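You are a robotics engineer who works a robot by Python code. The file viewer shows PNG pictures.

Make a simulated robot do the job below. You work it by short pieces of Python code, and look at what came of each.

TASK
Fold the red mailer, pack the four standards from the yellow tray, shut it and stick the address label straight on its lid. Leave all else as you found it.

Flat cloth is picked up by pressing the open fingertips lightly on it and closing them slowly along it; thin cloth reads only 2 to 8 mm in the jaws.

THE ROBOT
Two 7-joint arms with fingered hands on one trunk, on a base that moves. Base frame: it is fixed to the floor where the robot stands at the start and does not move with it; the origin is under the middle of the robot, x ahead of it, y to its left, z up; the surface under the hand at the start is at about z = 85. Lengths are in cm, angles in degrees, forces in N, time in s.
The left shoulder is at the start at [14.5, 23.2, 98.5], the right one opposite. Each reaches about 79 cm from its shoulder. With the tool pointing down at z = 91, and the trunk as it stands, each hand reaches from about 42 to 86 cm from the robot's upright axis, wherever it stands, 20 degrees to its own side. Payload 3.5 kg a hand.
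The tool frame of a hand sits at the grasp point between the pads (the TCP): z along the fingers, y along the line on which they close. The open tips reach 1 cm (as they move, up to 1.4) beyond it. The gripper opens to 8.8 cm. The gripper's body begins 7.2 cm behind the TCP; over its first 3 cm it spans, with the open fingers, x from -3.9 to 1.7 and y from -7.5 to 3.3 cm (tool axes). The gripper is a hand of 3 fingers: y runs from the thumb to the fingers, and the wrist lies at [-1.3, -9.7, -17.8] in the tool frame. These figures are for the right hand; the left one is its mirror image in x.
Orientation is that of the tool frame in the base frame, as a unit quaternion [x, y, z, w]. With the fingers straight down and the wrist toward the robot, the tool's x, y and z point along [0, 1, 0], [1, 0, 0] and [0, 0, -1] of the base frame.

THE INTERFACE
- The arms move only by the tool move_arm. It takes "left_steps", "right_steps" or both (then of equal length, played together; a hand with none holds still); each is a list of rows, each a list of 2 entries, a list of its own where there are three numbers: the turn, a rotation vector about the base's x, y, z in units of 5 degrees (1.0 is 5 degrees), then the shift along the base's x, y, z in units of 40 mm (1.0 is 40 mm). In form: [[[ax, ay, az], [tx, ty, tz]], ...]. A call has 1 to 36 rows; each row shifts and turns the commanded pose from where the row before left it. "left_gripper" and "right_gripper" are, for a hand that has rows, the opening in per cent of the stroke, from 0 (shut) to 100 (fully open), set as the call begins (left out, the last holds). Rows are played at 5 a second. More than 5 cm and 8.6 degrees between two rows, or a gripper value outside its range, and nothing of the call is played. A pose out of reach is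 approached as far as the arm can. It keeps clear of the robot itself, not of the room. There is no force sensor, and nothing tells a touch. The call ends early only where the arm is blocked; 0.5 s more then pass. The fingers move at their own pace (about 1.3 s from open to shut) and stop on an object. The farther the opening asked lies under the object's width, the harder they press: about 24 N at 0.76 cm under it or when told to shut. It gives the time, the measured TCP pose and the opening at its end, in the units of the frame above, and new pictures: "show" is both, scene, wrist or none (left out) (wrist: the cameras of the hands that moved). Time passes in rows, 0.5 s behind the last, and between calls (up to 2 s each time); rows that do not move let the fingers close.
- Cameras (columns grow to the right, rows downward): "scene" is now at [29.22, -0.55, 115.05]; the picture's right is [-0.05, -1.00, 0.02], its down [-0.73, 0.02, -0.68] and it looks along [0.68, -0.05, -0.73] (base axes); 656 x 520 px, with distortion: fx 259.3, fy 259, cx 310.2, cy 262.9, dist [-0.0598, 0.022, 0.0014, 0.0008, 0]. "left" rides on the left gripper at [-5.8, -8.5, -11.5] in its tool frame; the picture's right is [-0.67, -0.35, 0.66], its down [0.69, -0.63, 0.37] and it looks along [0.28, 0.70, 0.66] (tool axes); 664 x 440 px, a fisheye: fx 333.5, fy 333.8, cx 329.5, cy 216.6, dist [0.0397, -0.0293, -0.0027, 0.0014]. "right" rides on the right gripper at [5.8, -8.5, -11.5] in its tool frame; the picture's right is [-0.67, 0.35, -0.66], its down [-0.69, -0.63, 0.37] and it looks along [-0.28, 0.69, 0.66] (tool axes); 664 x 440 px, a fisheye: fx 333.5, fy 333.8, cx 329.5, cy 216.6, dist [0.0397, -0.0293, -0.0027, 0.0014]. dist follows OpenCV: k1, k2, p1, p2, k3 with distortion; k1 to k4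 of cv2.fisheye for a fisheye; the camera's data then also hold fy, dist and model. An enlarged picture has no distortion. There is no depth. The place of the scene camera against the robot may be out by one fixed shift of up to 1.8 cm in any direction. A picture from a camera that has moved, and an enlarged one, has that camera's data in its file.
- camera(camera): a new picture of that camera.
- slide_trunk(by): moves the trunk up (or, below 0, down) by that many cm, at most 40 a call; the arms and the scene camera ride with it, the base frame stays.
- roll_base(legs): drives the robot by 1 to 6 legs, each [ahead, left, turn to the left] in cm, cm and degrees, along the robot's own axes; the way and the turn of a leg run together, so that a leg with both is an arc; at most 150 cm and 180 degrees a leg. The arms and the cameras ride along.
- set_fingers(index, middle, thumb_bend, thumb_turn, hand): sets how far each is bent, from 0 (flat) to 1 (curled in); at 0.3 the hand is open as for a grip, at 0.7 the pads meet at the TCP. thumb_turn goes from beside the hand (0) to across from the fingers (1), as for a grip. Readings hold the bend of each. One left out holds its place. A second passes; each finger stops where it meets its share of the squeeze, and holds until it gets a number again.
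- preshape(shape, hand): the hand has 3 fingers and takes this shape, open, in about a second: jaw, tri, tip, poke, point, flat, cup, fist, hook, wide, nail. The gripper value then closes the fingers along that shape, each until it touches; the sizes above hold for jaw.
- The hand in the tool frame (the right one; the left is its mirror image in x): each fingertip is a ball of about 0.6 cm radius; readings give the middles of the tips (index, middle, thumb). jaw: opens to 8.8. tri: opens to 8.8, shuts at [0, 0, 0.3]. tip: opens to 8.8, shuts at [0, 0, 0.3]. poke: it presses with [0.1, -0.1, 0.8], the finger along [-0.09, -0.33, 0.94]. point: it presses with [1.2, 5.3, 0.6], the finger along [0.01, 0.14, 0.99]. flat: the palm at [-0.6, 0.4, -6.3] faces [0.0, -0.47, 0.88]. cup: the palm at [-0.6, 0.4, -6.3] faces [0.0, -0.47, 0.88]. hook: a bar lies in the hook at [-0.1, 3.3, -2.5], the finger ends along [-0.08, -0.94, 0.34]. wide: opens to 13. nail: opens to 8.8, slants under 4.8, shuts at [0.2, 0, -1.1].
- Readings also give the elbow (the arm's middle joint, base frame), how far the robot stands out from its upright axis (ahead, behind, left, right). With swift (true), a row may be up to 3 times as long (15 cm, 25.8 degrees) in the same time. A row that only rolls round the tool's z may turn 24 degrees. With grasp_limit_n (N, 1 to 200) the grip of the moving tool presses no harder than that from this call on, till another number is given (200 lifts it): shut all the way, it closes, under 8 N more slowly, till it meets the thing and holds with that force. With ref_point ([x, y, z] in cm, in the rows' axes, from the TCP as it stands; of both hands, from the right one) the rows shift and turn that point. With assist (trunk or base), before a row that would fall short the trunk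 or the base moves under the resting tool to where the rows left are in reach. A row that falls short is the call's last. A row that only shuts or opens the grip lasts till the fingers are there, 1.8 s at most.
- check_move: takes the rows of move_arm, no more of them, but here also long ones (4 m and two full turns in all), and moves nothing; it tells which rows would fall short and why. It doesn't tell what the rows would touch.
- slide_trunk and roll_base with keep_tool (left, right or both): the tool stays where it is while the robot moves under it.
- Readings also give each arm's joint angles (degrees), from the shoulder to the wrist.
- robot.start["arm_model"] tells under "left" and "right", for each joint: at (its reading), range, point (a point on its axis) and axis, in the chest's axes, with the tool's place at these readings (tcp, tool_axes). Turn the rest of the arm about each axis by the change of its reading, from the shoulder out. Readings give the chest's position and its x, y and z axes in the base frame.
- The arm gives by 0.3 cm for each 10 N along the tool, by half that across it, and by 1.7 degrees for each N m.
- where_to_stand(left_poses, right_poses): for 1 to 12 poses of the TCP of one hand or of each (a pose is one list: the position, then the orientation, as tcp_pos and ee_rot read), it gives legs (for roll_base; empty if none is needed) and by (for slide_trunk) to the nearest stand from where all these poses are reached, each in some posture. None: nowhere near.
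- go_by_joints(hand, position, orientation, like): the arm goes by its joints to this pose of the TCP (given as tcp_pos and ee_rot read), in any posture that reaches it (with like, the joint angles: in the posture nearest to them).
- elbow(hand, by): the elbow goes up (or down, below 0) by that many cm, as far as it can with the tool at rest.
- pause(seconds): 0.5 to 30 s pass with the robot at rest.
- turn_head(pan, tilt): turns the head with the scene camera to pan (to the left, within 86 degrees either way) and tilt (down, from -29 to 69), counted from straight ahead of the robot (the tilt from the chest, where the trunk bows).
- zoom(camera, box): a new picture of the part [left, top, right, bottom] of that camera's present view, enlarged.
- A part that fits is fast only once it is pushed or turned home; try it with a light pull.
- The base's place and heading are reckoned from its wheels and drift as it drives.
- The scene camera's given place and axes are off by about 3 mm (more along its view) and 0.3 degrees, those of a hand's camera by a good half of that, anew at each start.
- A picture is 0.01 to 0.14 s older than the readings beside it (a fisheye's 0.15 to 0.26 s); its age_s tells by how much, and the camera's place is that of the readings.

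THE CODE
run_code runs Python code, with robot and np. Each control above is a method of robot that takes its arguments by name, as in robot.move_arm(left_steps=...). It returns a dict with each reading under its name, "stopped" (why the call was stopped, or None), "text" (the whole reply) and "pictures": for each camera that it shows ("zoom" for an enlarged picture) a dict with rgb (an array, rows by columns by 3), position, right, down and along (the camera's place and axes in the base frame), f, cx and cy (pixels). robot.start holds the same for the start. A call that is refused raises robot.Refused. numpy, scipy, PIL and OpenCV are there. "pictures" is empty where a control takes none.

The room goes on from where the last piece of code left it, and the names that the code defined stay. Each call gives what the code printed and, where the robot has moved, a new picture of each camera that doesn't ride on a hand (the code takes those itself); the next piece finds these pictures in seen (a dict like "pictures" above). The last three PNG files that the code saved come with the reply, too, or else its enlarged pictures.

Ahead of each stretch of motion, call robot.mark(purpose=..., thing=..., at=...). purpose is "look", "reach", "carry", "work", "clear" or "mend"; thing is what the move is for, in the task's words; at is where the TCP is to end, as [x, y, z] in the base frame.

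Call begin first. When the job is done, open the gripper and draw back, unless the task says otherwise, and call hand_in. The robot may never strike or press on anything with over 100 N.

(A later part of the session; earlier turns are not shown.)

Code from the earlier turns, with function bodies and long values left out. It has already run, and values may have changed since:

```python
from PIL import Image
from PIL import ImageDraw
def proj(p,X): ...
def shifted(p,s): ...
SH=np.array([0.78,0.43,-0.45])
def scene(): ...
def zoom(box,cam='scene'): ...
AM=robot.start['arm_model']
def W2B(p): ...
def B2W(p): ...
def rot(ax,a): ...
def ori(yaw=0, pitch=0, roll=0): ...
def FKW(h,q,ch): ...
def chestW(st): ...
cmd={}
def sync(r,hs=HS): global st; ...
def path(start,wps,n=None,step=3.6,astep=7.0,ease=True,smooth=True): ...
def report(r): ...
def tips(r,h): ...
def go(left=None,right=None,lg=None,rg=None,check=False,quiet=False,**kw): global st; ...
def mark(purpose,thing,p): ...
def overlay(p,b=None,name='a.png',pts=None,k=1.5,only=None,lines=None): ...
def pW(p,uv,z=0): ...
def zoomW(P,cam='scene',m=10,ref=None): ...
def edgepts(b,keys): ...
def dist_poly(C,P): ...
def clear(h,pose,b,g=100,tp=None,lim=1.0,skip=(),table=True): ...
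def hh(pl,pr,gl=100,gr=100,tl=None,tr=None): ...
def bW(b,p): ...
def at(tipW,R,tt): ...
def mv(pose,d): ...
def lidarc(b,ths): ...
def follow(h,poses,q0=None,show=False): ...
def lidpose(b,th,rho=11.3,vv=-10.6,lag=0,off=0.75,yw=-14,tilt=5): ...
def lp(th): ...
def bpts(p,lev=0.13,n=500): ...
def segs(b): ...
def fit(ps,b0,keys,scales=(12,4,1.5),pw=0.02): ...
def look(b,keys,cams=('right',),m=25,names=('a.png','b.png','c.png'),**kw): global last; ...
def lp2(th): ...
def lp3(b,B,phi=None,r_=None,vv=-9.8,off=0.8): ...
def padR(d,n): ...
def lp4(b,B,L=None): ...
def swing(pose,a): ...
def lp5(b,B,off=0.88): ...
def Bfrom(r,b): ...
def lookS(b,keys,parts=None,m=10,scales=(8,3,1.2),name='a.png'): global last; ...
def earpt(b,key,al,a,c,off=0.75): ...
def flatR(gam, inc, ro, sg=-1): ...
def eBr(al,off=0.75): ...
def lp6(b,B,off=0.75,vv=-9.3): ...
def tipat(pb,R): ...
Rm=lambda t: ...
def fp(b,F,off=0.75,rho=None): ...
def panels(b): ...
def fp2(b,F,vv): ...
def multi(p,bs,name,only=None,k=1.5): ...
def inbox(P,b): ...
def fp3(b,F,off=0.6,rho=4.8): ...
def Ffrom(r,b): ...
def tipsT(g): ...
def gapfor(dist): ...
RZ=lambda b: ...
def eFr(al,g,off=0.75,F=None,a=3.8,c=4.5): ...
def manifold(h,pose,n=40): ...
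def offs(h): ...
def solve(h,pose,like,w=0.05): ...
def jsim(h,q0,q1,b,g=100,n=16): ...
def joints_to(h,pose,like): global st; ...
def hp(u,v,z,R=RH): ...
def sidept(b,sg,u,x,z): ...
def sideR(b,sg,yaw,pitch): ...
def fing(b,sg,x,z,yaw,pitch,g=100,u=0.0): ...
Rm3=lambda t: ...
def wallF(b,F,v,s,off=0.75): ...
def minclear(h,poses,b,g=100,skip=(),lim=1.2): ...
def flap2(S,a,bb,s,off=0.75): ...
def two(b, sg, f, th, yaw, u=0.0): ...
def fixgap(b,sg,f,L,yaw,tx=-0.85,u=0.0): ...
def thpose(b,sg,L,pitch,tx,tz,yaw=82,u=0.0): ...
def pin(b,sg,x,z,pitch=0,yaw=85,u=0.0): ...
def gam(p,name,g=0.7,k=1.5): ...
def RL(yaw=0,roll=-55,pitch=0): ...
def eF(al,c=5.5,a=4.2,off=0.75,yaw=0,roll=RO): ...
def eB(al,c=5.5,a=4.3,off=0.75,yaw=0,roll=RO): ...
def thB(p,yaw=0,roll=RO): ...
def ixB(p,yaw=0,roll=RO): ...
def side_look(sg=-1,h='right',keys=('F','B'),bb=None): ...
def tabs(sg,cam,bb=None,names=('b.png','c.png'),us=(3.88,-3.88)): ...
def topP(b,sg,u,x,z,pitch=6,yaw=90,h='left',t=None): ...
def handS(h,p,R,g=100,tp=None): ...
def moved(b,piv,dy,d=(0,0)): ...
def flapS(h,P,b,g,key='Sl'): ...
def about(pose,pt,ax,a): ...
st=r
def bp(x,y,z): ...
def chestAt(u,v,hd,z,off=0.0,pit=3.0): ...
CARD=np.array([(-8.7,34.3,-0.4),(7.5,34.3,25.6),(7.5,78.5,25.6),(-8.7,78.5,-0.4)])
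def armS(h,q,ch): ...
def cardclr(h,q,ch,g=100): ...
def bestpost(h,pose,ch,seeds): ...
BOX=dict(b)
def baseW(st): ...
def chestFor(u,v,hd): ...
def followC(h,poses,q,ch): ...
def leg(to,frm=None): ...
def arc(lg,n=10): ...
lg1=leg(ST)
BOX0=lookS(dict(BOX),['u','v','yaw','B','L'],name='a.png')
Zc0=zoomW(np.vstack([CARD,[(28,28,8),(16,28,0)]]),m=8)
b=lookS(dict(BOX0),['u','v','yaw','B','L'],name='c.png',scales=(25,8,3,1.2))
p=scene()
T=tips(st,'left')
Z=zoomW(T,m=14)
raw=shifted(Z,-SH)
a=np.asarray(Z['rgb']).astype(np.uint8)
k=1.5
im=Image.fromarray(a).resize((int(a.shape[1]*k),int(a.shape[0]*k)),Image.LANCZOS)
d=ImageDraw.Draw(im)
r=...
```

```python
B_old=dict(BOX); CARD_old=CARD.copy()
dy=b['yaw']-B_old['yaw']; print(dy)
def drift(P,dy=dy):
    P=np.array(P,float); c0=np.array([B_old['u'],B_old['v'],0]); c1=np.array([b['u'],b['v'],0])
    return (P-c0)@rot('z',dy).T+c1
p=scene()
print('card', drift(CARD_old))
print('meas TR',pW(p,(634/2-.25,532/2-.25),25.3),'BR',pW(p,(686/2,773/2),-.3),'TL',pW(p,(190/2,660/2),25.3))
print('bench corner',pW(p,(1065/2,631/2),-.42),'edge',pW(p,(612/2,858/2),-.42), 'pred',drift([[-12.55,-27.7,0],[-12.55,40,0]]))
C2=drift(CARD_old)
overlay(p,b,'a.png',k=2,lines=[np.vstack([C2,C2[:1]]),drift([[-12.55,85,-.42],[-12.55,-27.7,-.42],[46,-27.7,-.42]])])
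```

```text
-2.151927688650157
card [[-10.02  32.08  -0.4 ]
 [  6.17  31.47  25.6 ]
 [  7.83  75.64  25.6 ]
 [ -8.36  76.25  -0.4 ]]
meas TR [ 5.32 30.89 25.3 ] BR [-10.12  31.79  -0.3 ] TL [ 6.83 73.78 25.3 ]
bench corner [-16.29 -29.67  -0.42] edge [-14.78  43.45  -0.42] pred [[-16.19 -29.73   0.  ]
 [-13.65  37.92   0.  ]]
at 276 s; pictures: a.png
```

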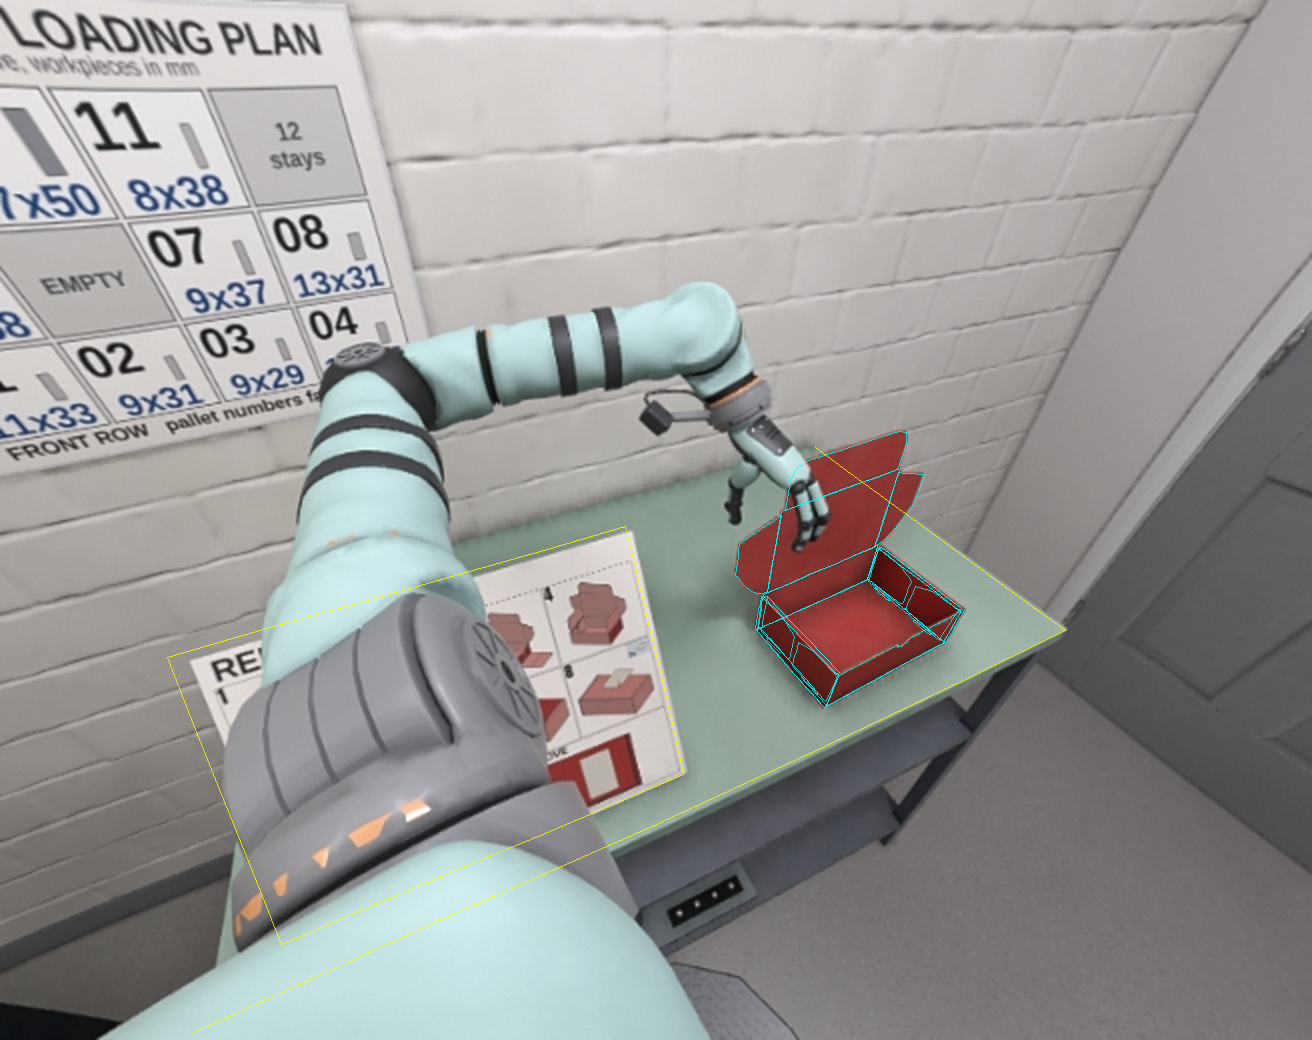

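```python
BOX=dict(b); CARD=C2.copy(); CARD[[0,1],1]-=0.5; TAB=dict(u0=-15.6,v0=-30.5,z=-0.42)
print(AM['left']['range'])
ch=chestW(st); print(ch[0], FKW('left',st['left_joint angles'],ch)[2].round(1))
q_now=np.array(st['left_joint angles'],float)
qT=np.array([0,130,-92,94,31,66,25.])
def limm(q):
    lo,hi=np.array(AM['left']['range']).T; return round(float(np.minimum(q-lo,hi-q).min()))
for nm,P in (('trayhover',(22,58,22)),('tray',(22,54,2)),('mid',(8,22,30)),('boxhover',(-4,2,18)),('box',(-4,2,2)),('boxR',(-4,-5,2))):
    for yaw in (-180,-135,-90,-45,0):
        out=bestpost('left',(np.array(P,float),ori(yaw)),ch,[qT,[2,107,-94,81,41,59,16],[68,75,-70,94,87,-55,47],[68,75,-70,94,-93,55,-47],q_now])
        print(nm,yaw,[(c,q.astype(int).tolist()) for c,q in out[:4]])
```

```text
[[-66.0, 170.0], [-23.0, 147.0], [-147.0, 147.0], [2.0, 144.0], [-164.0, 164.0], [-164.0, 164.0], [-172.0, 172.0]]
[-44.12  55.07  40.58] [[-26.5  53.9  40.5]
 [-19.8  54.   40.6]
 [-10.8  54.3  41.3]
 [ 10.3  52.1  43.1]
 [ 11.   42.6  43.9]
 [  6.6  23.6  44.9]
 [  3.8  22.   40.6]]
trayhover -180 [(np.float64(9.1), [-6, 123, -76, 69, -40, 110, -35]), (np.float64(9.1), [-7, 123, -76, 69, -40, 110, -35]), (np.float64(9.1), [45, 123, -108, 69, -61, 114, -26])]
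trayhover -135 [(np.float64(10.3), [0, 125, -95, 74, -7, 102, -9]), (np.float64(10.3), [-1, 125, -94, 74, -7, 103, -9]), (np.float64(10.3), [39, 128, -116, 73, -143, -98, -116])]
trayhover -90 [(np.float64(9.8), [1, 133, -103, 92, 29, 79, 18]), (np.float64(9.8), [-1, 132, -102, 92, 29, 80, 17]), (np.float64(9.8), [44, 140, -121, 91, -143, -65, -102])]
trayhover -45 [(np.float64(7.3), [-6, 142, -99, 112, 69, 52, 37]), (np.float64(7.3), [-5, 142, -99, 112, 69, 52, 37]), (np.float64(7.3), [19, 145, -110, 112, 58, 35, 48]), (np.float64(7.3), [19, 145, -110, 112, -104, -35, -114])]
trayhover 0 []
tray -180 [(np.float64(6.9), [24, 91, -105, 51, -34, 95, -25]), (np.float64(6.8), [21, 92, -99, 51, -36, 95, -23]), (np.float64(6.6), [13, 92, -88, 51, -42, 95, -21]), (np.float64(0.9), [-22, 74, 0, 49, 153, -118, -113])]
tray -135 [(np.float64(7.3), [8, 96, -96, 59, 1, 82, 0]), (np.float64(7.3), [10, 96, -99, 59, -131, -83, -133]), (np.float64(7.2), [5, 96, -91, 59, -1, 82, 1]), (np.float64(-0.8), [-37, 65, 19, 57, 151, -96, -89])]
tray -90 [(np.float64(6.2), [9, 103, -105, 80, -101, -61, -135]), (np.float64(6.1), [-2, 103, -92, 80, 45, 59, 14]), (np.float64(6.1), [0, 103, -95, 80, 45, 59, 13]), (np.float64(6.1), [10, 103, -106, 80, 46, 61, 12])]
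tray -45 [(np.float64(2.2), [21, 109, -114, 100, 102, 43, 6]), (np.float64(2.2), [23, 109, -116, 100, -56, -43, -152]), (np.float64(2.1), [2, 109, -95, 100, 103, 42, 5]), (np.float64(2.1), [4, 109, -97, 100, 103, 42, 5])]
tray 0 []
mid -180 [(np.float64(9.3), [76, 96, -78, 76, -77, 116, 40]), (np.float64(9.3), [78, 97, -81, 76, -76, 115, 40]), (np.float64(9.3), [74, 96, -76, 76, -78, 116, 40])]
mid -135 [(np.float64(8.1), [38, 112, -45, 94, -56, 73, 94]), (np.float64(8.1), [39, 112, -46, 94, -56, 73, 94]), (np.float64(8.1), [69, 111, -76, 95, 162, -73, -44]), (np.float64(8.1), [-17, 133, -13, 90, -161, -65, -74])]
mid -90 [(np.float64(5.5), [-3, 145, -30, 111, -1, 23, 118]), (np.float64(5.5), [-3, 145, -30, 111, -1, 23, 118]), (np.float64(5.5), [73, 120, -78, 115, 119, -49, 15]), (np.float64(5.5), [-10, 83, 30, 111, 111, -87, 33])]
mid -45 [(np.float64(6.5), [-2, 145, -19, 121, 97, -36, 90]), (np.float64(6.5), [-2, 145, -19, 121, 97, -36, 90]), (np.float64(6.5), [68, 116, -68, 124, 93, -77, 96]), (np.float64(6.5), [62, 116, -62, 124, -129, 76, -127])]
mid 0 [(np.float64(9.8), [87, 101, -82, 118, 115, -124, 159]), (np.float64(9.8), [-21, 145, 6, 112, 118, -77, 139]), (np.float64(9.8), [87, 101, -82, 118, 115, -124, 159]), (np.float64(9.8), [91, 101, -87, 118, -150, 123, -106])]
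boxhover -180 [(np.float64(14.9), [90, 44, -135, 28, -28, 103, 31]), (np.float64(14.5), [89, 45, -127, 29, -36, 103, 33]), (np.float64(11.0), [77, 47, -77, 28, -83, 110, 40]), (np.float64(9.0), [69, 43, -38, 29, 140, -123, -58])]
boxhover -135 [(np.float64(16.7), [107, 58, -145, 70, 1, 44, 79]), (np.float64(16.3), [105, 60, -141, 71, -162, -44, -74]), (np.float64(15.7), [102, 63, -134, 71, -14, 44, 89]), (np.float64(4.9), [57, 63, -48, 71, 124, -72, -23])]
boxhover -90 [(np.float64(12.0), [83, 74, -95, 92, -116, 42, -151]), (np.float64(11.2), [78, 74, -88, 92, 85, -45, 51]), (np.float64(11.2), [78, 74, -88, 92, 85, -45, 51]), (np.float64(8.9), [67, 73, -71, 92, 84, -54, 49])]
boxhover -45 [(np.float64(16.1), [95, 64, -109, 93, -137, 71, -101]), (np.float64(13.9), [87, 66, -96, 93, 81, -79, 118]), (np.float64(13.8), [86, 66, -95, 93, 81, -79, 118]), (np.float64(10.5), [74, 65, -78, 93, 79, -88, 116])]
boxhover 0 [(np.float64(24.2), [110, 41, -137, 74, 123, -80, 150]), (np.float64(22.8), [106, 44, -130, 74, 119, -86, 152]), (np.float64(20.3), [100, 48, -118, 74, -123, 95, -81]), (np.float64(17.6), [94, 50, -106, 74, 110, -104, 159])]
box -180 []
box -135 [(np.float64(7.7), [80, 47, -134, 52, 10, 42, 67]), (np.float64(6.7), [78, 50, -126, 52, -1, 41, 73]), (np.float64(6.6), [77, 50, -125, 52, -162, -40, -85]), (np.float64(-0.8), [46, 47, -45, 52, 117, -62, -44])]
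box -90 [(np.float64(6.1), [78, 57, -116, 76, -134, 17, -113]), (np.float64(2.2), [63, 60, -90, 77, 64, -29, 55]), (np.float64(1.8), [61, 60, -87, 77, 64, -30, 54]), (np.float64(-0.0), [53, 59, -72, 76, 65, -37, 48])]
box -45 [(np.float64(8.8), [78, 50, -111, 78, -147, 58, -84]), (np.float64(3.2), [61, 52, -82, 78, 59, -72, 117]), (np.float64(3.0), [60, 52, -80, 78, 58, -73, 116]), (np.float64(1.8), [56, 51, -73, 78, 56, -76, 114])]
box 0 [(np.float64(13.2), [80, 35, -115, 56, -126, 83, -74]), (np.float64(12.7), [79, 36, -113, 56, 100, -84, 154]), (np.float64(11.6), [77, 37, -107, 56, 97, -88, 155]), (np.float64(8.7), [69, 38, -89, 56, 87, -98, 155])]
boxR -180 []
boxR -135 []
boxR -90 [(np.float64(5.6), [66, 46, -90, 50, -102, 28, -169]), (np.float64(5.0), [64, 46, -85, 50, 90, -30, 25]), (np.float64(4.8), [64, 46, -83, 50, 89, -31, 25]), (np.float64(3.8), [59, 45, -72, 50, 84, -36, 24])]
boxR -45 [(np.float64(11.1), [77, 37, -110, 50, -129, 51, -101]), (np.float64(7.7), [67, 39, -85, 50, 65, -62, 101]), (np.float64(7.5), [66, 39, -83, 51, 65, -62, 101]), (np.float64(7.0), [64, 38, -78, 50, 62, -64, 100])]
boxR 0 []
at 276 s; pictures: none, as the robot has not moved
```

```python
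def jsim2(q0,q1,g=100,n=14,h='left',show=True):
    ch=chestW(st); worst=[99,99]
    for t in np.linspace(0,1,n):
        q=q0*(1-t)+q1*t; p,R,pts=FKW(h,q,ch); cl=clear(h,(p,R),b,g,lim=40); k=min(cl,key=cl.get); c=cardclr(h,q,ch,g)
        nm,C,Rr=handS(h,p,R,g)
        if show: print(round(t,2),p.round(),'z',R[:,2].round(2),k,cl[k],'card',round(c,1),'maxu',(C[:,0]+Rr).max().round(),'wrist',pts[5].round())
        worst=[min(worst[0],cl[k]),min(worst[1],c)]
    return worst
H0=(np.array([22,57,24.]),ori(-110))
for like in (qT,[44,140,-121,91,-143,-65,-102],[0,130,-92,94,160,-80,-100]):
    q1,e=solve('left',H0,like); print(q1.round(),e); print(jsim2(q_now,q1))
```

```text
[   2.  132. -101.   83.   11.   92.    9.] 0.00703909476358537
0.0 [-2. 20. 27.] z [ 0. -0. -1.] idx/base 9.0 card 9.0 maxu 11.0 wrist [ 7. 24. 45.]
0.08 [ 2. 19. 24.] z [ 0.06  0.02 -1.  ] midtip/Wl 6.45 card 8.2 maxu 13.0 wrist [ 8. 24. 42.]
0.15 [ 7. 18. 20.] z [ 0.14  0.01 -0.99] midtip/Wl -0.32 card 5.2 maxu 15.0 wrist [11. 26. 39.]
0.23 [12. 19. 18.] z [ 0.23 -0.   -0.97] idx/Wl 3.08 card 1.9 maxu 17.0 wrist [13. 27. 36.]
0.31 [17. 20. 16.] z [ 0.33 -0.03 -0.94] idx/Wl 8.2 card 1.6 maxu 20.0 wrist [15. 30. 34.]
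0.38 [21. 23. 16.] z [ 0.42 -0.07 -0.91] idx/base 9.0 card 4.4 maxu 23.0 wrist [17. 33. 32.]
0.46 [25. 25. 15.] z [ 0.49 -0.12 -0.87] idx/base 9.0 card 7.3 maxu 27.0 wrist [19. 37. 31.]
0.54 [27. 28. 16.] z [ 0.52 -0.17 -0.84] idx/base 9.0 card 9.7 maxu 29.0 wrist [21. 40. 31.]
0.62 [29. 32. 16.] z [ 0.52 -0.21 -0.83] idx/base 9.0 card 11.3 maxu 31.0 wrist [23. 45. 31.]
0.69 [29. 36. 17.] z [ 0.48 -0.24 -0.84] idx/base 9.0 card 12.2 maxu 31.0 wrist [25. 49. 32.]
0.77 [28. 41. 18.] z [ 0.41 -0.23 -0.88] idx/base 9.0 card 12.4 maxu 31.0 wrist [26. 54. 33.]
0.85 [27. 46. 19.] z [ 0.3  -0.19 -0.94] idx/B 9.0 card 12.2 maxu 31.0 wrist [26. 58. 36.]
0.92 [25. 52. 21.] z [ 0.16 -0.1  -0.98] idx/L 9.0 card 12.4 maxu 31.0 wrist [27. 62. 38.]
1.0 [22. 57. 24.] z [ 0.  0. -1.] idx/Wl 9.0 card 12.0 maxu 31.0 wrist [26. 66. 42.]
[-0.32, np.float64(1.6284386832853923)]
[  45.  138. -117.   82. -146.  -83. -103.] 0.0032605267734514185
0.0 [-2. 20. 27.] z [ 0. -0. -1.] idx/base 9.0 card 9.0 maxu 11.0 wrist [ 7. 24. 45.]
0.08 [ 8. 20. 23.] z [ 0.45 -0.02 -0.89] midtip/Wl 2.11 card 8.7 maxu 13.0 wrist [ 8. 24. 43.]
0.15 [19. 22. 24.] z [ 0.8  -0.02 -0.59] mid/Wl 8.86 card 9.3 maxu 22.0 wrist [10. 25. 42.]
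0.23 [28. 24. 28.] z [ 0.98 -0.06 -0.18] idx/base 9.0 card 11.7 maxu 29.0 wrist [12. 26. 40.]
0.31 [34. 26. 34.] z [ 0.96 -0.16  0.24] mid/base 9.0 card 11.5 maxu 36.0 wrist [14. 28. 39.]
0.38 [37. 27. 41.] z [ 0.77 -0.33  0.55] flange/B 9.0 card 12.0 maxu 41.0 wrist [17. 30. 39.]
0.46 [36. 27. 47.] z [ 0.47 -0.55  0.69] wrist/B 9.0 card 13.3 maxu 41.0 wrist [19. 33. 38.]
0.54 [34. 26. 50.] z [ 0.17 -0.77  0.62] wrist/B 9.0 card 14.6 maxu 40.0 wrist [22. 37. 38.]
0.62 [30. 26. 50.] z [-0.07 -0.93  0.36] th/L 9.0 card 15.7 maxu 36.0 wrist [24. 41. 38.]
0.69 [27. 27. 46.] z [-0.21 -0.98 -0.  ] th/L 9.0 card 16.7 maxu 33.0 wrist [25. 45. 39.]
0.77 [25. 30. 41.] z [-0.24 -0.89 -0.39] thtip/B 9.0 card 17.0 maxu 31.0 wrist [26. 50. 39.]
0.85 [24. 36. 34.] z [-0.19 -0.67 -0.72] idx/L 9.0 card 14.9 maxu 32.0 wrist [27. 55. 40.]
0.92 [23. 46. 28.] z [-0.1  -0.35 -0.93] idx/L 9.0 card 13.8 maxu 32.0 wrist [27. 61. 41.]
1.0 [22. 57. 24.] z [ 0.  0. -1.] idx/Wl 9.0 card 12.0 maxu 31.0 wrist [26. 66. 42.]
[2.11, np.float64(8.740210334820489)]
[ 100.  145. -120.   74.  162.  -98.  -58.] 4.342513021104915
0.0 [-2. 20. 27.] z [ 0. -0. -1.] idx/base 9.0 card 9.0 maxu 11.0 wrist [ 7. 24. 45.]
0.08 [ 0. 20. 27.] z [ 0.07  0.03 -1.  ] idx/base 9.0 card 7.9 maxu 13.0 wrist [ 8. 24. 46.]
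0.15 [ 3. 21. 28.] z [ 0.14  0.06 -0.99] midtip/T 8.94 card 7.3 maxu 14.0 wrist [10. 24. 47.]
0.23 [ 6. 22. 29.] z [ 0.2   0.09 -0.98] mid/T 8.54 card 7.8 maxu 16.0 wrist [12. 25. 48.]
0.31 [10. 24. 30.] z [ 0.24  0.11 -0.96] idx/base 9.0 card 9.1 maxu 18.0 wrist [14. 26. 49.]
0.38 [13. 26. 31.] z [ 0.27  0.14 -0.95] idx/base 9.0 card 8.0 maxu 21.0 wrist [16. 29. 51.]
0.46 [16. 29. 32.] z [ 0.29  0.16 -0.94] idx/base 9.0 card 8.4 maxu 23.0 wrist [19. 32. 52.]
0.54 [19. 32. 32.] z [ 0.29  0.19 -0.94] idx/base 9.0 card 10.3 maxu 26.0 wrist [21. 35. 52.]
0.62 [22. 36. 33.] z [ 0.27  0.2  -0.94] idx/base 9.0 card 12.5 maxu 28.0 wrist [23. 39. 53.]
0.69 [24. 40. 32.] z [ 0.24  0.21 -0.95] idx/B 9.0 card 14.2 maxu 30.0 wrist [25. 43. 52.]
0.77 [25. 44. 31.] z [ 0.19  0.21 -0.96] idx/L 9.0 card 15.2 maxu 32.0 wrist [27. 48. 51.]
0.85 [25. 49. 29.] z [ 0.14  0.2  -0.97] idx/L 9.0 card 15.5 maxu 33.0 wrist [28. 53. 49.]
0.92 [25. 52. 27.] z [ 0.07  0.18 -0.98] idx/Wl 9.0 card 15.1 maxu 34.0 wrist [29. 57. 46.]
1.0 [24. 56. 23.] z [-0.01  0.16 -0.99] idx/Wl 9.0 card 14.2 maxu 34.0 wrist [29. 61. 42.]
[8.54, np.float64(7.341765811014881)]
at 276 s; pictures: none, as the robot has not moved
```

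```python
res=[]
for z in (28,32,35):
  for u in (22,26):
    for yaw in (-100,-120):
      for like in (qT,[30,135,-110,85,5,90,20],[-10,135,-80,85,15,90,10]):
        H=(np.array([u,58,z],float),ori(yaw)); q1,e=solve('left',H,like)
        if e>0.1: continue
        w=jsim2(q_now,q1,n=20,show=False); res.append((round(min(w),1),np.round(w,1).tolist(),u,z,yaw,q1.round().astype(int).tolist()))
for r in sorted(res,key=lambda x:-x[0])[:14]: print(r)
```

```text
(2.0, [2.0, 4.1], 26, 35, -120, [7, 131, -103, 57, -14, 126, -1])
(1.9, [1.9, 3.4], 26, 35, -120, [-3, 130, -100, 57, -10, 130, -6])
(1.7, [1.7, 5.0], 26, 35, -100, [21, 138, -107, 67, -6, 103, 28])
(1.6, [1.6, 5.7], 26, 35, -120, [25, 132, -106, 56, -24, 122, 8])
(1.4, [1.4, 4.9], 22, 32, -120, [24, 139, -105, 75, -17, 106, 12])
(1.4, [1.4, 3.5], 26, 32, -120, [5, 129, -102, 60, -9, 121, -1])
(1.4, [1.4, 5.6], 22, 35, -120, [23, 141, -103, 73, -20, 112, 12])
(1.3, [1.3, 5.2], 26, 32, -120, [26, 131, -108, 59, -20, 116, 9])
(1.3, [1.3, 4.0], 22, 35, -120, [8, 140, -102, 73, -11, 116, 2])
(1.2, [1.2, 4.6], 26, 28, -120, [27, 128, -111, 62, -15, 109, 9])
(1.2, [1.2, 4.1], 22, 32, -100, [20, 144, -107, 83, -1, 92, 28])
(1.2, [1.2, 4.5], 26, 32, -100, [23, 137, -109, 70, -3, 98, 28])
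(1.2, [1.2, 2.8], 26, 32, -120, [-7, 128, -98, 60, -5, 124, -6])
(1.0, [1.0, 4.0], 22, 28, -120, [26, 136, -108, 77, -13, 99, 12])
at 276 s; pictures: none, as the robot has not moved
```

```python
sync(st)
print(cmd['left'][0], np.degrees(np.arctan2(cmd['left'][1][1,1],cmd['left'][1][0,1])))
for P1,yaw in (((10,24,30),-140),((12,26,30),-130),((14,28,31),-140)):
    ps=path(cmd['left'],[(np.array(P1,float),ori(yaw))]); go(left=ps,check=True)
    qs=followC('left',ps,q_now,ch); print(qs[-1][0].round(),qs[-1][1], min(cardclr('left',q,ch) for q,e in qs))
    for z in (24,28):
        q1,e=solve('left',(np.array([22,57,z],float),ori(-110)),[15,135,-105,85,5,90,15]); print(z,q1.round(),jsim2(qs[-1][0],q1,show=False))
```

```text
[-2.33 19.47 27.01] -150.63814608893574
5 rows: every row is in reach
left fingertips at the last pose, as now bent (base frame): [[64.8, 13.2, 115.3], [65.2, 11.8, 115.3], [71.6, 14.9, 115.4]]
[-11. 101.  13.  87. 161. -89. -40.] 0.002292532076021996 6.691745327337799
24 [  15.  133. -106.   83.    5.   89.   14.] [8.91, np.float64(8.93131620273428)]
28 [  14.  137. -104.   82.    1.   94.   16.] [9.0, np.float64(8.93131620273428)]
6 rows: every row is in reach
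left fingertips at the last pose, as now bent (base frame): [[67.6, 13.6, 115.3], [68.3, 12.4, 115.3], [74.0, 16.5, 115.4]]
[-20.  92.  31.  89. 150. -93. -26.] 0.0005791590602367926 5.671721437326783
24 [  15.  133. -106.   83.    5.   89.   14.] [9.0, np.float64(7.719407984736159)]
28 [  14.  137. -104.   82.    1.   94.   16.] [9.0, np.float64(8.37680515374739)]
7 rows: every row is in reach
left fingertips at the last pose, as now bent (base frame): [[70.1, 15.3, 116.2], [70.5, 14.0, 116.2], [76.9, 17.0, 116.3]]
[ -18.   94.   29.   81.  161. -104.  -35.] 0.00041075701250419574 5.824397103941791
24 [  15.  133. -106.   83.    5.   89.   14.] [9.0, np.float64(7.9984192982826166)]
28 [  14.  137. -104.   82.    1.   94.   16.] [9.0, np.float64(7.9984192982826166)]
at 276 s; pictures: scene
```

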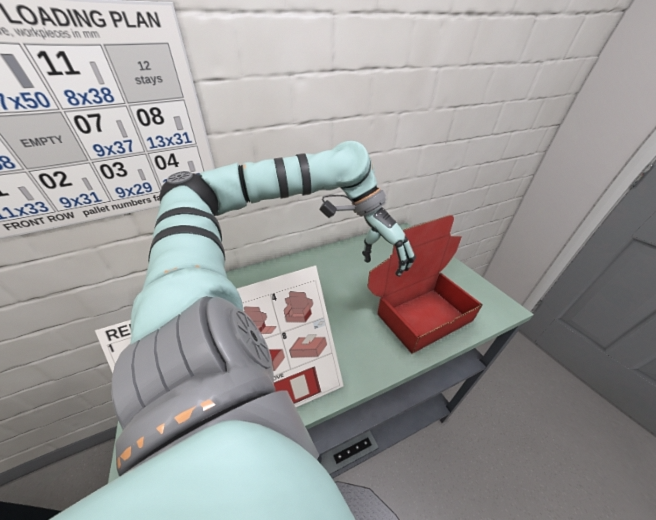

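```python
H0=(np.array([22,58,24.]),ori(-110))
mark('reach','standards in the yellow tray',H0[0])
ps=path(cmd['left'],[(np.array([10,24,30.]),ori(-140))]); go(left=ps,lg=85)
q0=np.array(st['left_joint angles'],float); q1,e=solve('left',H0,[12,133,-105,83,5,89,14])
w=jsim2(q0,q1,show=False); print(q1.round(),w)
if min(w)>4:
    joints_to('left',H0,q1)
    pl=robot.camera(camera='left')['pictures']['left']; P_h0=pl; gam(pl,'a.png',0.9,2)
```

```text
left tcp [10.2  24.1  29.92] err [ 0.2   0.1  -0.08] aerr [-0.1 -0.2  0.1] gap 7.37 bend [0.36, 0.36, 0.37, 0.98] elbow [10. 57. 45.] q [-12.  97.  19.  88. 158. -92. -35.]
    tips [[6.57, 21.72, 29.61], [7.49, 20.69, 29.59], [13.57, 26.97, 29.69]]
right tcp [-53.38  18.93  22.92] err [ 0.15  0.11 -0.08] aerr [0. 0. 0.] gap 6.05 bend [0.42, 0.42, 0.43, 0.99] elbow [-90.  27.  37.] q [ 50.  70. -42. 130. 122. -76.  -3.]
    tips [[-49.75, 19.86, 22.54], [-49.59, 18.49, 22.65], [-57.0, 18.42, 22.7]]
t 277.9 chest [-43.9   55.11  40.43]
[  13.  133. -107.   83.    6.   91.   11.] [8.76, np.float64(8.882830235274541)]
left tcp [21.99 58.1  24.06] err [-0.01  0.1   0.06] aerr [ 0.1  0.  -0. ] gap 7.37 bend [0.36, 0.36, 0.37, 0.98] elbow [ 4. 60. 59.] q [  12.  132. -107.   83.    6.   90.   11.]
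    tips [[20.03, 54.23, 23.75], [21.33, 53.8, 23.73], [23.48, 62.28, 23.83]]
right tcp [-53.35  18.98  22.91] err [ 0.18  0.15 -0.09] aerr [ 0.1  0.1 -0. ] gap 6.05 bend [0.42, 0.42, 0.43, 0.99] elbow [-90.  27.  37.] q [ 50.  70. -42. 130. 122. -76.  -3.]
    tips [[-49.72, 19.91, 22.52], [-49.57, 18.54, 22.63], [-56.98, 18.47, 22.7]]
t 281.9 chest [-43.88  55.28  40.54]
at 282 s; pictures: scene, a.png
```

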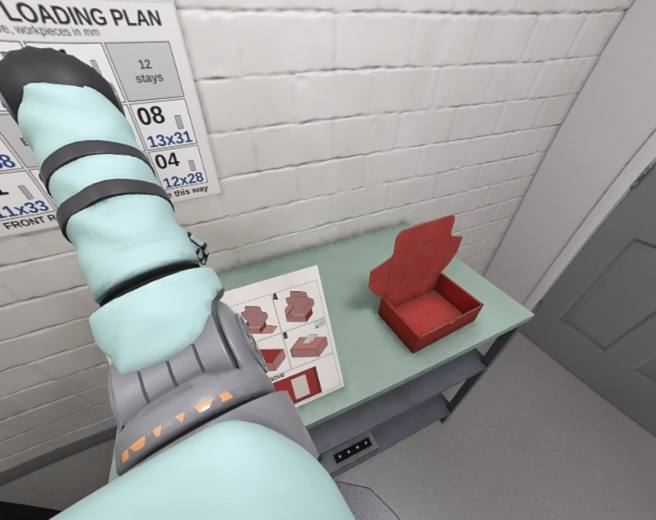

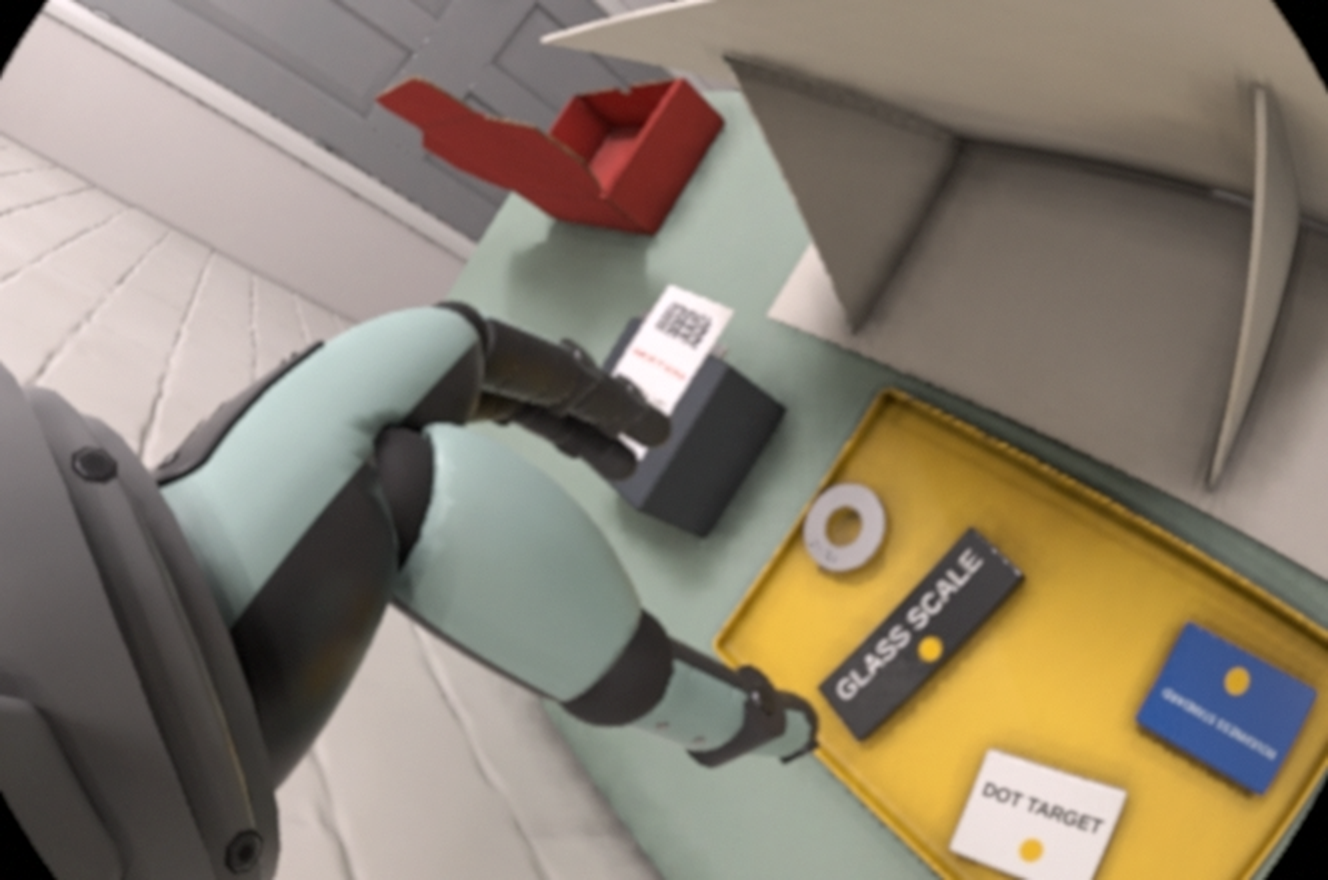

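```python
Z1=zoom([385,225,535,385],'left'); gam(Z1,'a.png',0.7,1.5)
Z2=zoom([455,295,664,440],'left'); gam(Z2,'b.png',0.8,1.5)
Z3=zoom([280,130,410,280],'left'); gam(Z3,'c.png',0.8,1.5)
print(B2W(Z1['position']), np.asarray(Z1['rgb']).shape,np.asarray(Z2['rgb']).shape,np.asarray(Z3['rgb']).shape)
```

```text
[19.35 67.79 35.57] (664, 664, 3) (664, 664, 3) (664, 664, 3)
at 282 s; pictures: a.png, b.png, c.png
```

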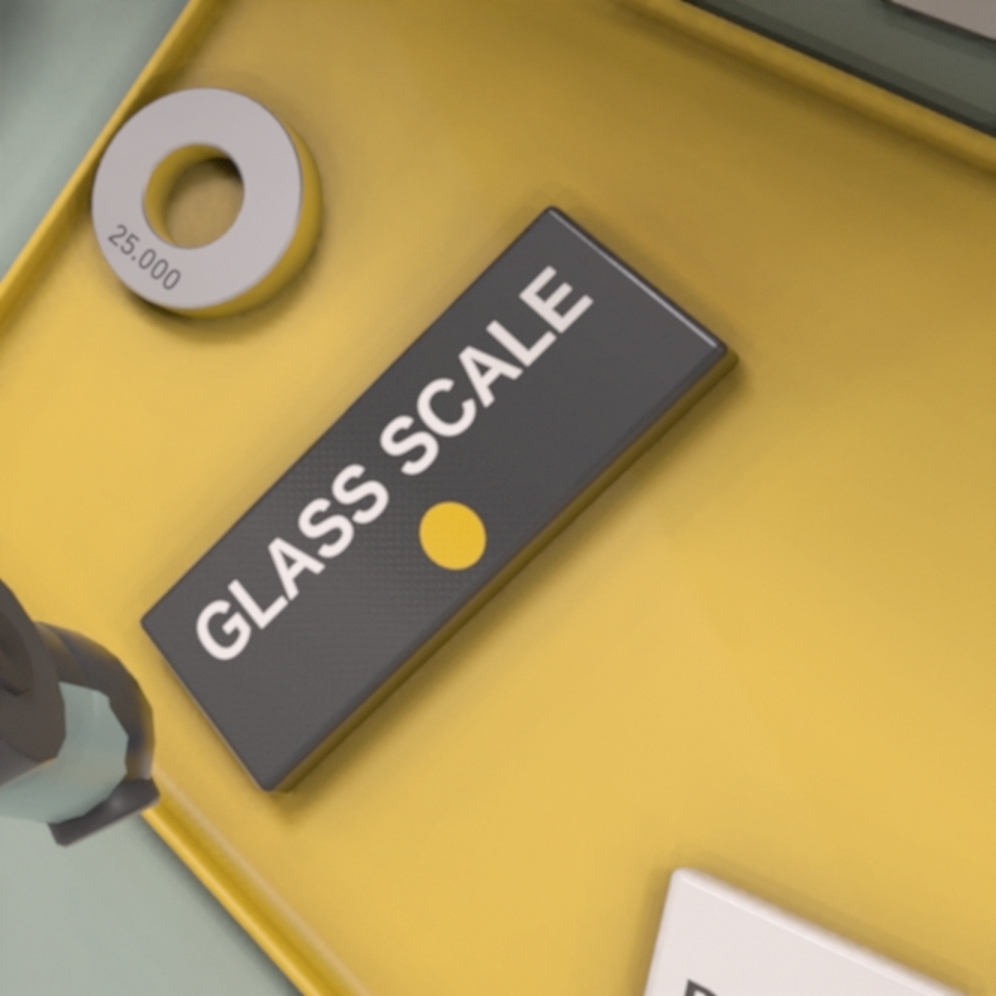

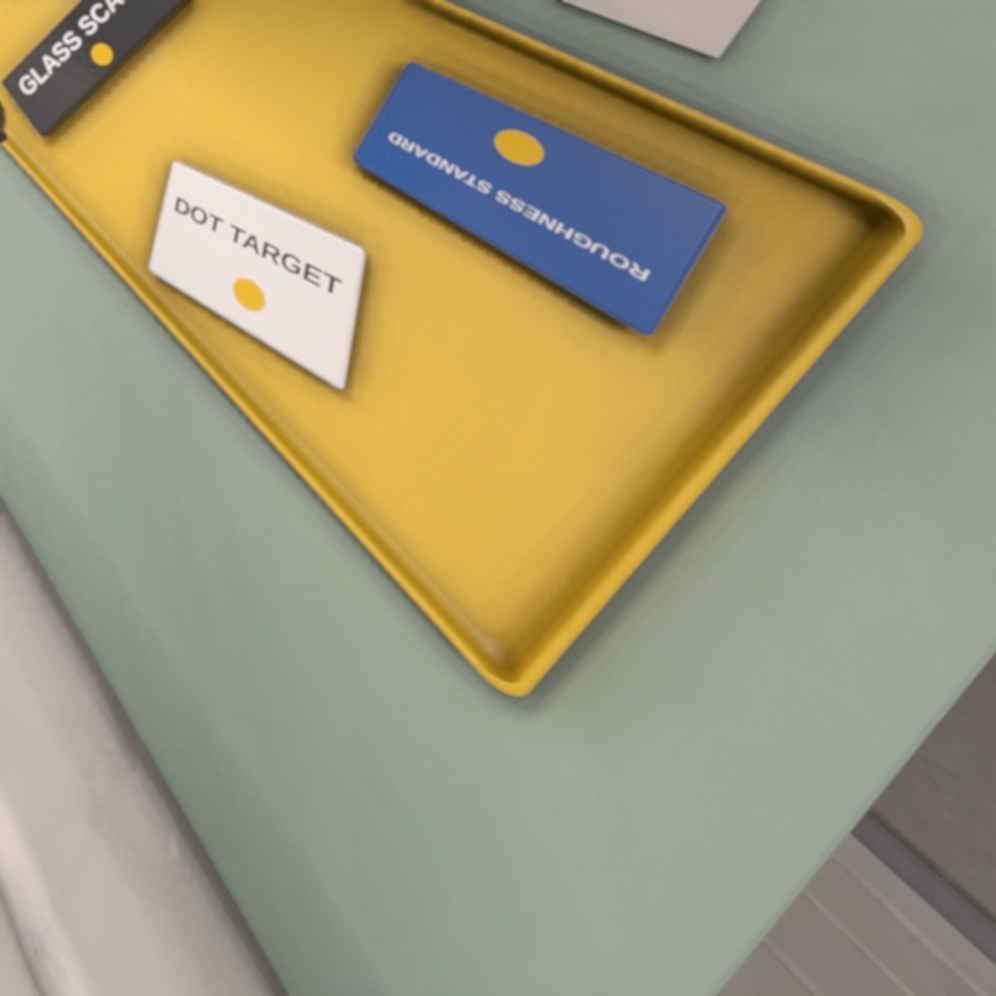

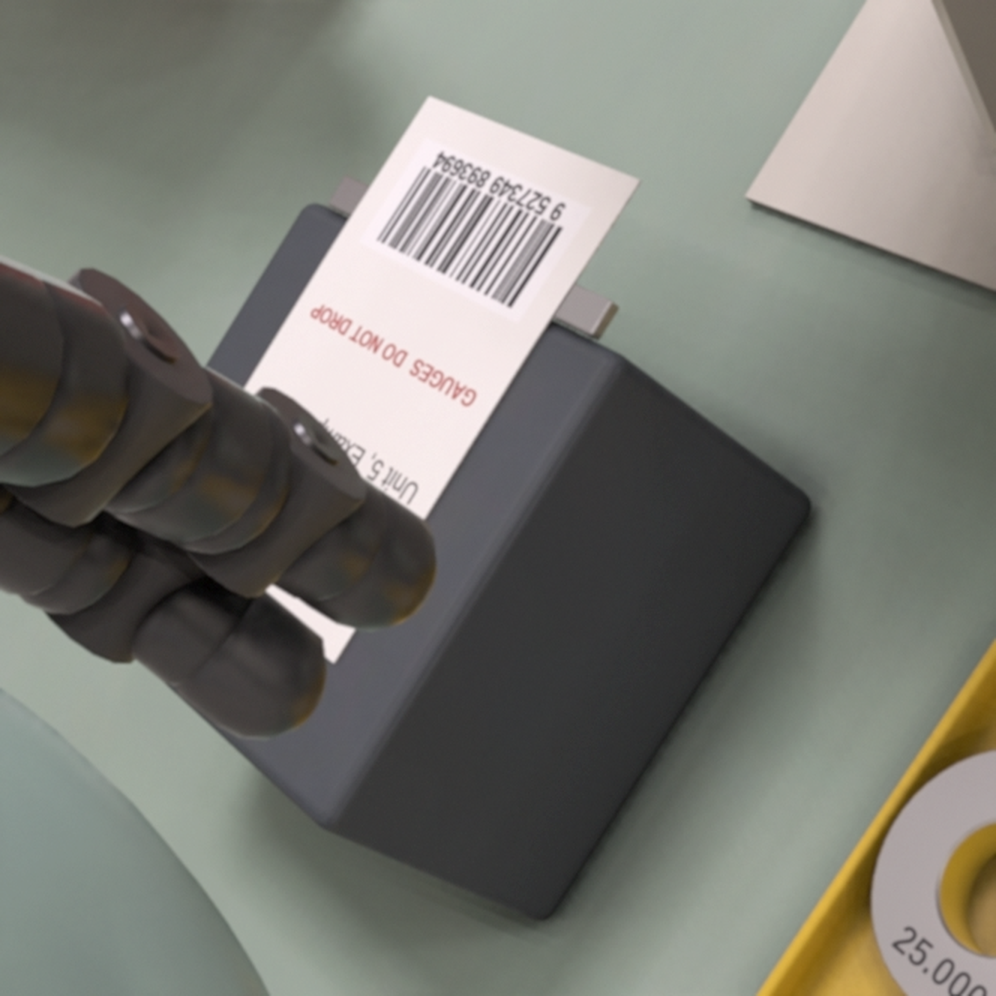

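```python
def u15(x,y): return ((x+.5)/1.5-.5,(y+.5)/1.5-.5)
def hgt(Z,top,bot,z0):
    B_=pW(Z,u15(*bot),z0); zs=np.arange(z0,12,0.05); d=[np.linalg.norm(pW(Z,u15(*top),z)[:2]-B_[:2]) for z in zs]; i=int(np.argmin(d)); return round(zs[i],2),round(d[i],2),B_
def rect(Z,px,z):
    P=np.array([pW(Z,u15(*q),z) for q in px]); e=[np.linalg.norm(P[(i+1)%4]-P[i]) for i in range(4)]
    d=(P[1]-P[0])+(P[2]-P[3]); print(P[:,:2].round(2).tolist(),'c',P.mean(0).round(2),'sides',np.round(e,2),'dir01',round(np.degrees(np.arctan2(d[1],d[0])),1)); return P
print('scale h',hgt(Z1,(728,348),(741,360),-.15),hgt(Z1,(268,790),(285,793),-.15))
for z in (1.2,1.8): rect(Z1,[(552,206),(729,348),(268,792),(140,622)],z)
for z in (1.5,2.0,2.5):
    E=np.array([pW(Z1,u15(*q),z) for q in [(93,198),(302,190),(205,88),(190,308)]]); I=np.array([pW(Z1,u15(*q),z) for q in [(144,197),(245,195),(198,143),(192,249)]])
    print('ring',z,E.mean(0).round(2),np.linalg.norm(E[0]-E[1]).round(2),np.linalg.norm(E[2]-E[3]).round(2),'bore',np.linalg.norm(I[0]-I[1]).round(2),np.linalg.norm(I[2]-I[3]).round(2))
print('ring h',hgt(Z1,(302,190),(322,205),-.15))
for z in (1.2,2.0):
    print('dot');rect(Z2,[(174,160),(366,247),(344,391),(148,269)],z)
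    print('rough');rect(Z2,[(409,61),(728,206),(651,337),(353,159)],z)
print('tray',[pW(Z2,u15(*q),1.5).round(1) for q in [(925,225),(520,700)]],[pW(P_h0,(x/2,y/2),1.5).round(1) for x,y in [(888,388),(715,642)]])
print('disp',hgt(Z3,(622,358),(815,505),-.42),hgt(Z3,(335,830),(545,922),-.42))
```

```text
scale h (np.float64(0.9), np.float64(0.02), array([17.02, 58.08, -0.15])) (np.float64(0.65), np.float64(0.03), array([29.16, 55.27, -0.15]))
[[16.16, 54.25], [17.02, 58.19], [29.01, 55.47], [28.15, 51.5]] c [22.58 54.85  1.2 ] sides [ 4.03 12.29  4.07 12.3 ] dir01 77.7
[[16.21, 54.48], [17.06, 58.36], [28.84, 55.69], [27.99, 51.78]] c [22.53 55.08  1.8 ] sides [ 3.96 12.08  3.99 12.09] dir01 77.7
ring 1.5 [19.65 47.52  1.5 ] 5.19 5.21 bore 2.51 2.51
ring 2.0 [19.65 47.81  2.  ] 5.12 5.13 bore 2.48 2.48
ring 2.5 [19.65 48.11  2.5 ] 5.04 5.05 bore 2.44 2.44
ring h (np.float64(1.0), np.float64(0.04), array([18.37, 49.41, -0.15]))
dot
[[25.14, 61.54], [23.04, 68.61], [28.33, 70.16], [30.38, 62.99]] c [26.72 65.82  1.2 ] sides [7.38 5.52 7.45 5.43] dir01 106.3
rough
[[15.13, 66.76], [14.93, 74.67], [19.98, 74.81], [20.15, 66.92]] c [17.55 70.79  1.2 ] sides [7.91 5.06 7.89 5.03] dir01 91.3
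dot
[[25.01, 61.68], [22.95, 68.59], [28.12, 70.1], [30.12, 63.1]] c [26.55 65.87  2.  ] sides [7.21 5.39 7.28 5.31] dir01 106.3
rough
[[15.23, 66.78], [15.03, 74.51], [19.97, 74.65], [20.14, 66.94]] c [17.59 70.72  2.  ] sides [7.73 4.94 7.71 4.91] dir01 91.3
tray [array([13. , 77.2,  1.5]), array([31.9, 76.2,  1.5])] [array([11. , 45.3,  1.5]), array([30.1, 44. ,  1.5])]
disp (np.float64(6.78), np.float64(0.06), array([14.74, 37.73, -0.42])) (np.float64(6.43), np.float64(0.05), array([25.53, 37.25, -0.42]))
at 282 s; pictures: none, as the robot has not moved
```

```python
import itertools,time
from scipy.optimize import minimize
ITEM={'scale':(12.3,4.05),'dot':(7.45,5.5),'rough':(7.9,5.05),'ring':(5.2,5.2)}
def handT(w):
    y=w/2+0.6+0.3; tp=np.array([[-0.5,y,0.3],[0.9,y,0.3],[0,-y,0.25]])
    nm,C,Rr=handS('left',np.zeros(3),np.eye(3),tp=tp); return nm,C,Rr,tp
HT={k:handT(v[1]) for k,v in ITEM.items()}
def outl(k,c,psi):
    L,w=ITEM[k]; a=np.radians(psi); ey=np.array([np.cos(a),np.sin(a)]); ex=np.array([-ey[1],ey[0]])
    if k=='ring': t=np.radians(np.arange(0,360,15)); return c+2.6*np.c_[np.cos(t),np.sin(t)],ex,ey
    s=np.linspace(-1,1,7); P=np.r_[np.c_[s,s*0+1],np.c_[s,s*0-1],np.c_[s*0+1,s],np.c_[s*0-1,s]]*[L/2,w/2]
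    return c+P[:,:1]*ex+P[:,1:]*ey,ex,ey
def sdf(k,c,ex,ey,X):
    if k=='ring': return np.linalg.norm(X-c,axis=1)-2.6
    L,w=ITEM[k]; d=np.abs(np.c_[(X-c)@ex,(X-c)@ey])-[L/2,w/2]
    return np.linalg.norm(np.maximum(d,0),axis=1)+np.minimum(d.max(1),0)
def margins(x,order,named=False):
    O={};M={}
    for i,k in enumerate(order):
        c=x[4*i:4*i+2]; psi=x[4*i+2]*10-90; s=x[4*i+3]; P,ex,ey=outl(k,c,psi); O[k]=(c,ex,ey,P)
        M[k+'F']=P[:,0].min()+7.25-0.6; M[k+'B']=7.25-P[:,0].max(); M[k+'S']=10.65-np.abs(P[:,1]).max()-0.6
        nm,C,Rr,tp=HT[k]; t=c+s*ex; H=t+C[:,:1]*ex+C[:,1:2]*ey; z=0.9-C[:,2]; low=z-Rr*0.7<7.3
        M[k+'hB']=(7.25+0.04*z-H[:,0]-Rr).min(); M[k+'hF']=(H[low,0]+7.25-Rr[low]).min(); M[k+'hS']=(10.65-np.abs(H[low,1])-Rr[low]).min()
        T=t+tp[:,:1]*ex+(tp[:,1:2]+0.1*np.sign(tp[:,1:2]))*ey
        for j in order[:i]:
            cj,exj,eyj,Pj=O[j]; M[k+'-'+j]=min(sdf(j,cj,exj,eyj,P).min(),sdf(k,c,ex,ey,Pj).min()); M[k+'t'+j]=sdf(j,cj,exj,eyj,T).min()-0.68
    return M if named else np.array(list(M.values()))
rng=np.random.default_rng(0); best=[]; t0=time.time()
while time.time()-t0<50:
    order=['scale']+list(rng.permutation(['dot','rough','ring'])); bn=[]
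    for k in order: bn+=[(-5,5),(-8,8),(-2.5,2.5),(-1e-3,1e-3) if k=='ring' else (-1.8,1.8)]
    x0=np.array([rng.uniform(*q) for q in bn]); x0[2::4]=0; x0[0]=0; x0[1]=rng.choice([-6,6])
    r=minimize(lambda y:-y[-1]+0.004*(y[2:-1:4]**2).sum()+0.003*(y[3:-1:4]**2).sum(),np.r_[x0,-2],method='SLSQP',bounds=bn+[(-9,2)],constraints={'type':'ineq','fun':lambda y:margins(y[:-1],order)-y[-1]},options={'maxiter':60})
    best.append((margins(r.x[:-1],order).min(),[str(o) for o in order],r.x[:-1]))
best.sort(key=lambda a:-a[0]); print(len(best))
for m,o,x in best[:10]: print(round(m,2),o,x.reshape(4,4).round(1).tolist())
```

```text
38
0.23 ['scale', 'ring', 'dot', 'rough'] [[0.7, -5.8, 0.5, 1.5], [-3.8, 0.3, 0.5, -0.0], [-2.5, 6.0, 0.4, 1.8], [2.9, 0.9, 0.3, -0.5]]
0.21 ['scale', 'dot', 'rough', 'ring'] [[-0.1, 7.1, 0.7, -1.8], [2.8, -5.5, 1.2, 0.8], [-1.9, 0.7, -1.7, 0.1], [-3.8, -5.5, 1.6, -0.0]]
0.16 ['scale', 'dot', 'ring', 'rough'] [[0.6, -6.2, 1.6, 1.4], [-1.8, 6.2, 1.7, -0.0], [-3.9, -0.8, 2.5, -0.0], [2.6, 1.8, 1.7, 1.7]]
-0.23 ['scale', 'ring', 'rough', 'dot'] [[0.0, 6.0, -0.0, -0.0], [2.7, -5.9, 0.2, -0.0], [-2.9, -1.7, 0.0, -0.0], [-2.9, -1.7, 0.0, -0.0]]
-0.48 ['scale', 'ring', 'rough', 'dot'] [[-0.1, -6.4, 0.0, 0.0], [1.8, -0.5, 0.0, 0.0], [3.8, 6.0, -0.0, -1.2], [-3.4, 3.8, 0.0, -0.0]]
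-0.48 ['scale', 'dot', 'ring', 'rough'] [[0.0, 6.2, -0.0, 0.0], [4.0, -5.7, 0.0, -1.4], [-0.9, -0.0, 0.0, 0.0], [-3.2, -6.2, 0.0, -0.0]]
-1.45 ['scale', 'dot', 'rough', 'ring'] [[-0.0, 6.8, 0.0, 0.0], [-1.4, 1.4, 0.0, 0.0], [-1.6, 1.4, -0.0, -0.0], [-1.6, 1.4, 0.0, 0.0]]
-1.47 ['scale', 'ring', 'dot', 'rough'] [[0.0, 6.1, 0.0, -0.0], [-0.1, 0.2, 0.0, -0.0], [0.0, -0.3, 1.3, -0.0], [3.6, -4.4, 0.0, 0.0]]
-1.57 ['scale', 'rough', 'dot', 'ring'] [[-0.0, -6.2, 0.0, 0.0], [-0.3, 6.6, -0.0, 0.0], [-3.7, -6.6, 0.0, 0.0], [1.3, -0.1, -0.0, 0.0]]
-1.57 ['scale', 'rough', 'ring', 'dot'] [[0.0, -5.8, -0.0, -0.0], [2.7, 1.1, 0.0, -0.0], [-4.3, -0.4, 0.0, 0.0], [0.9, -6.2, -0.0, -0.0]]
at 282 s; pictures: none, as the robot has not moved
```

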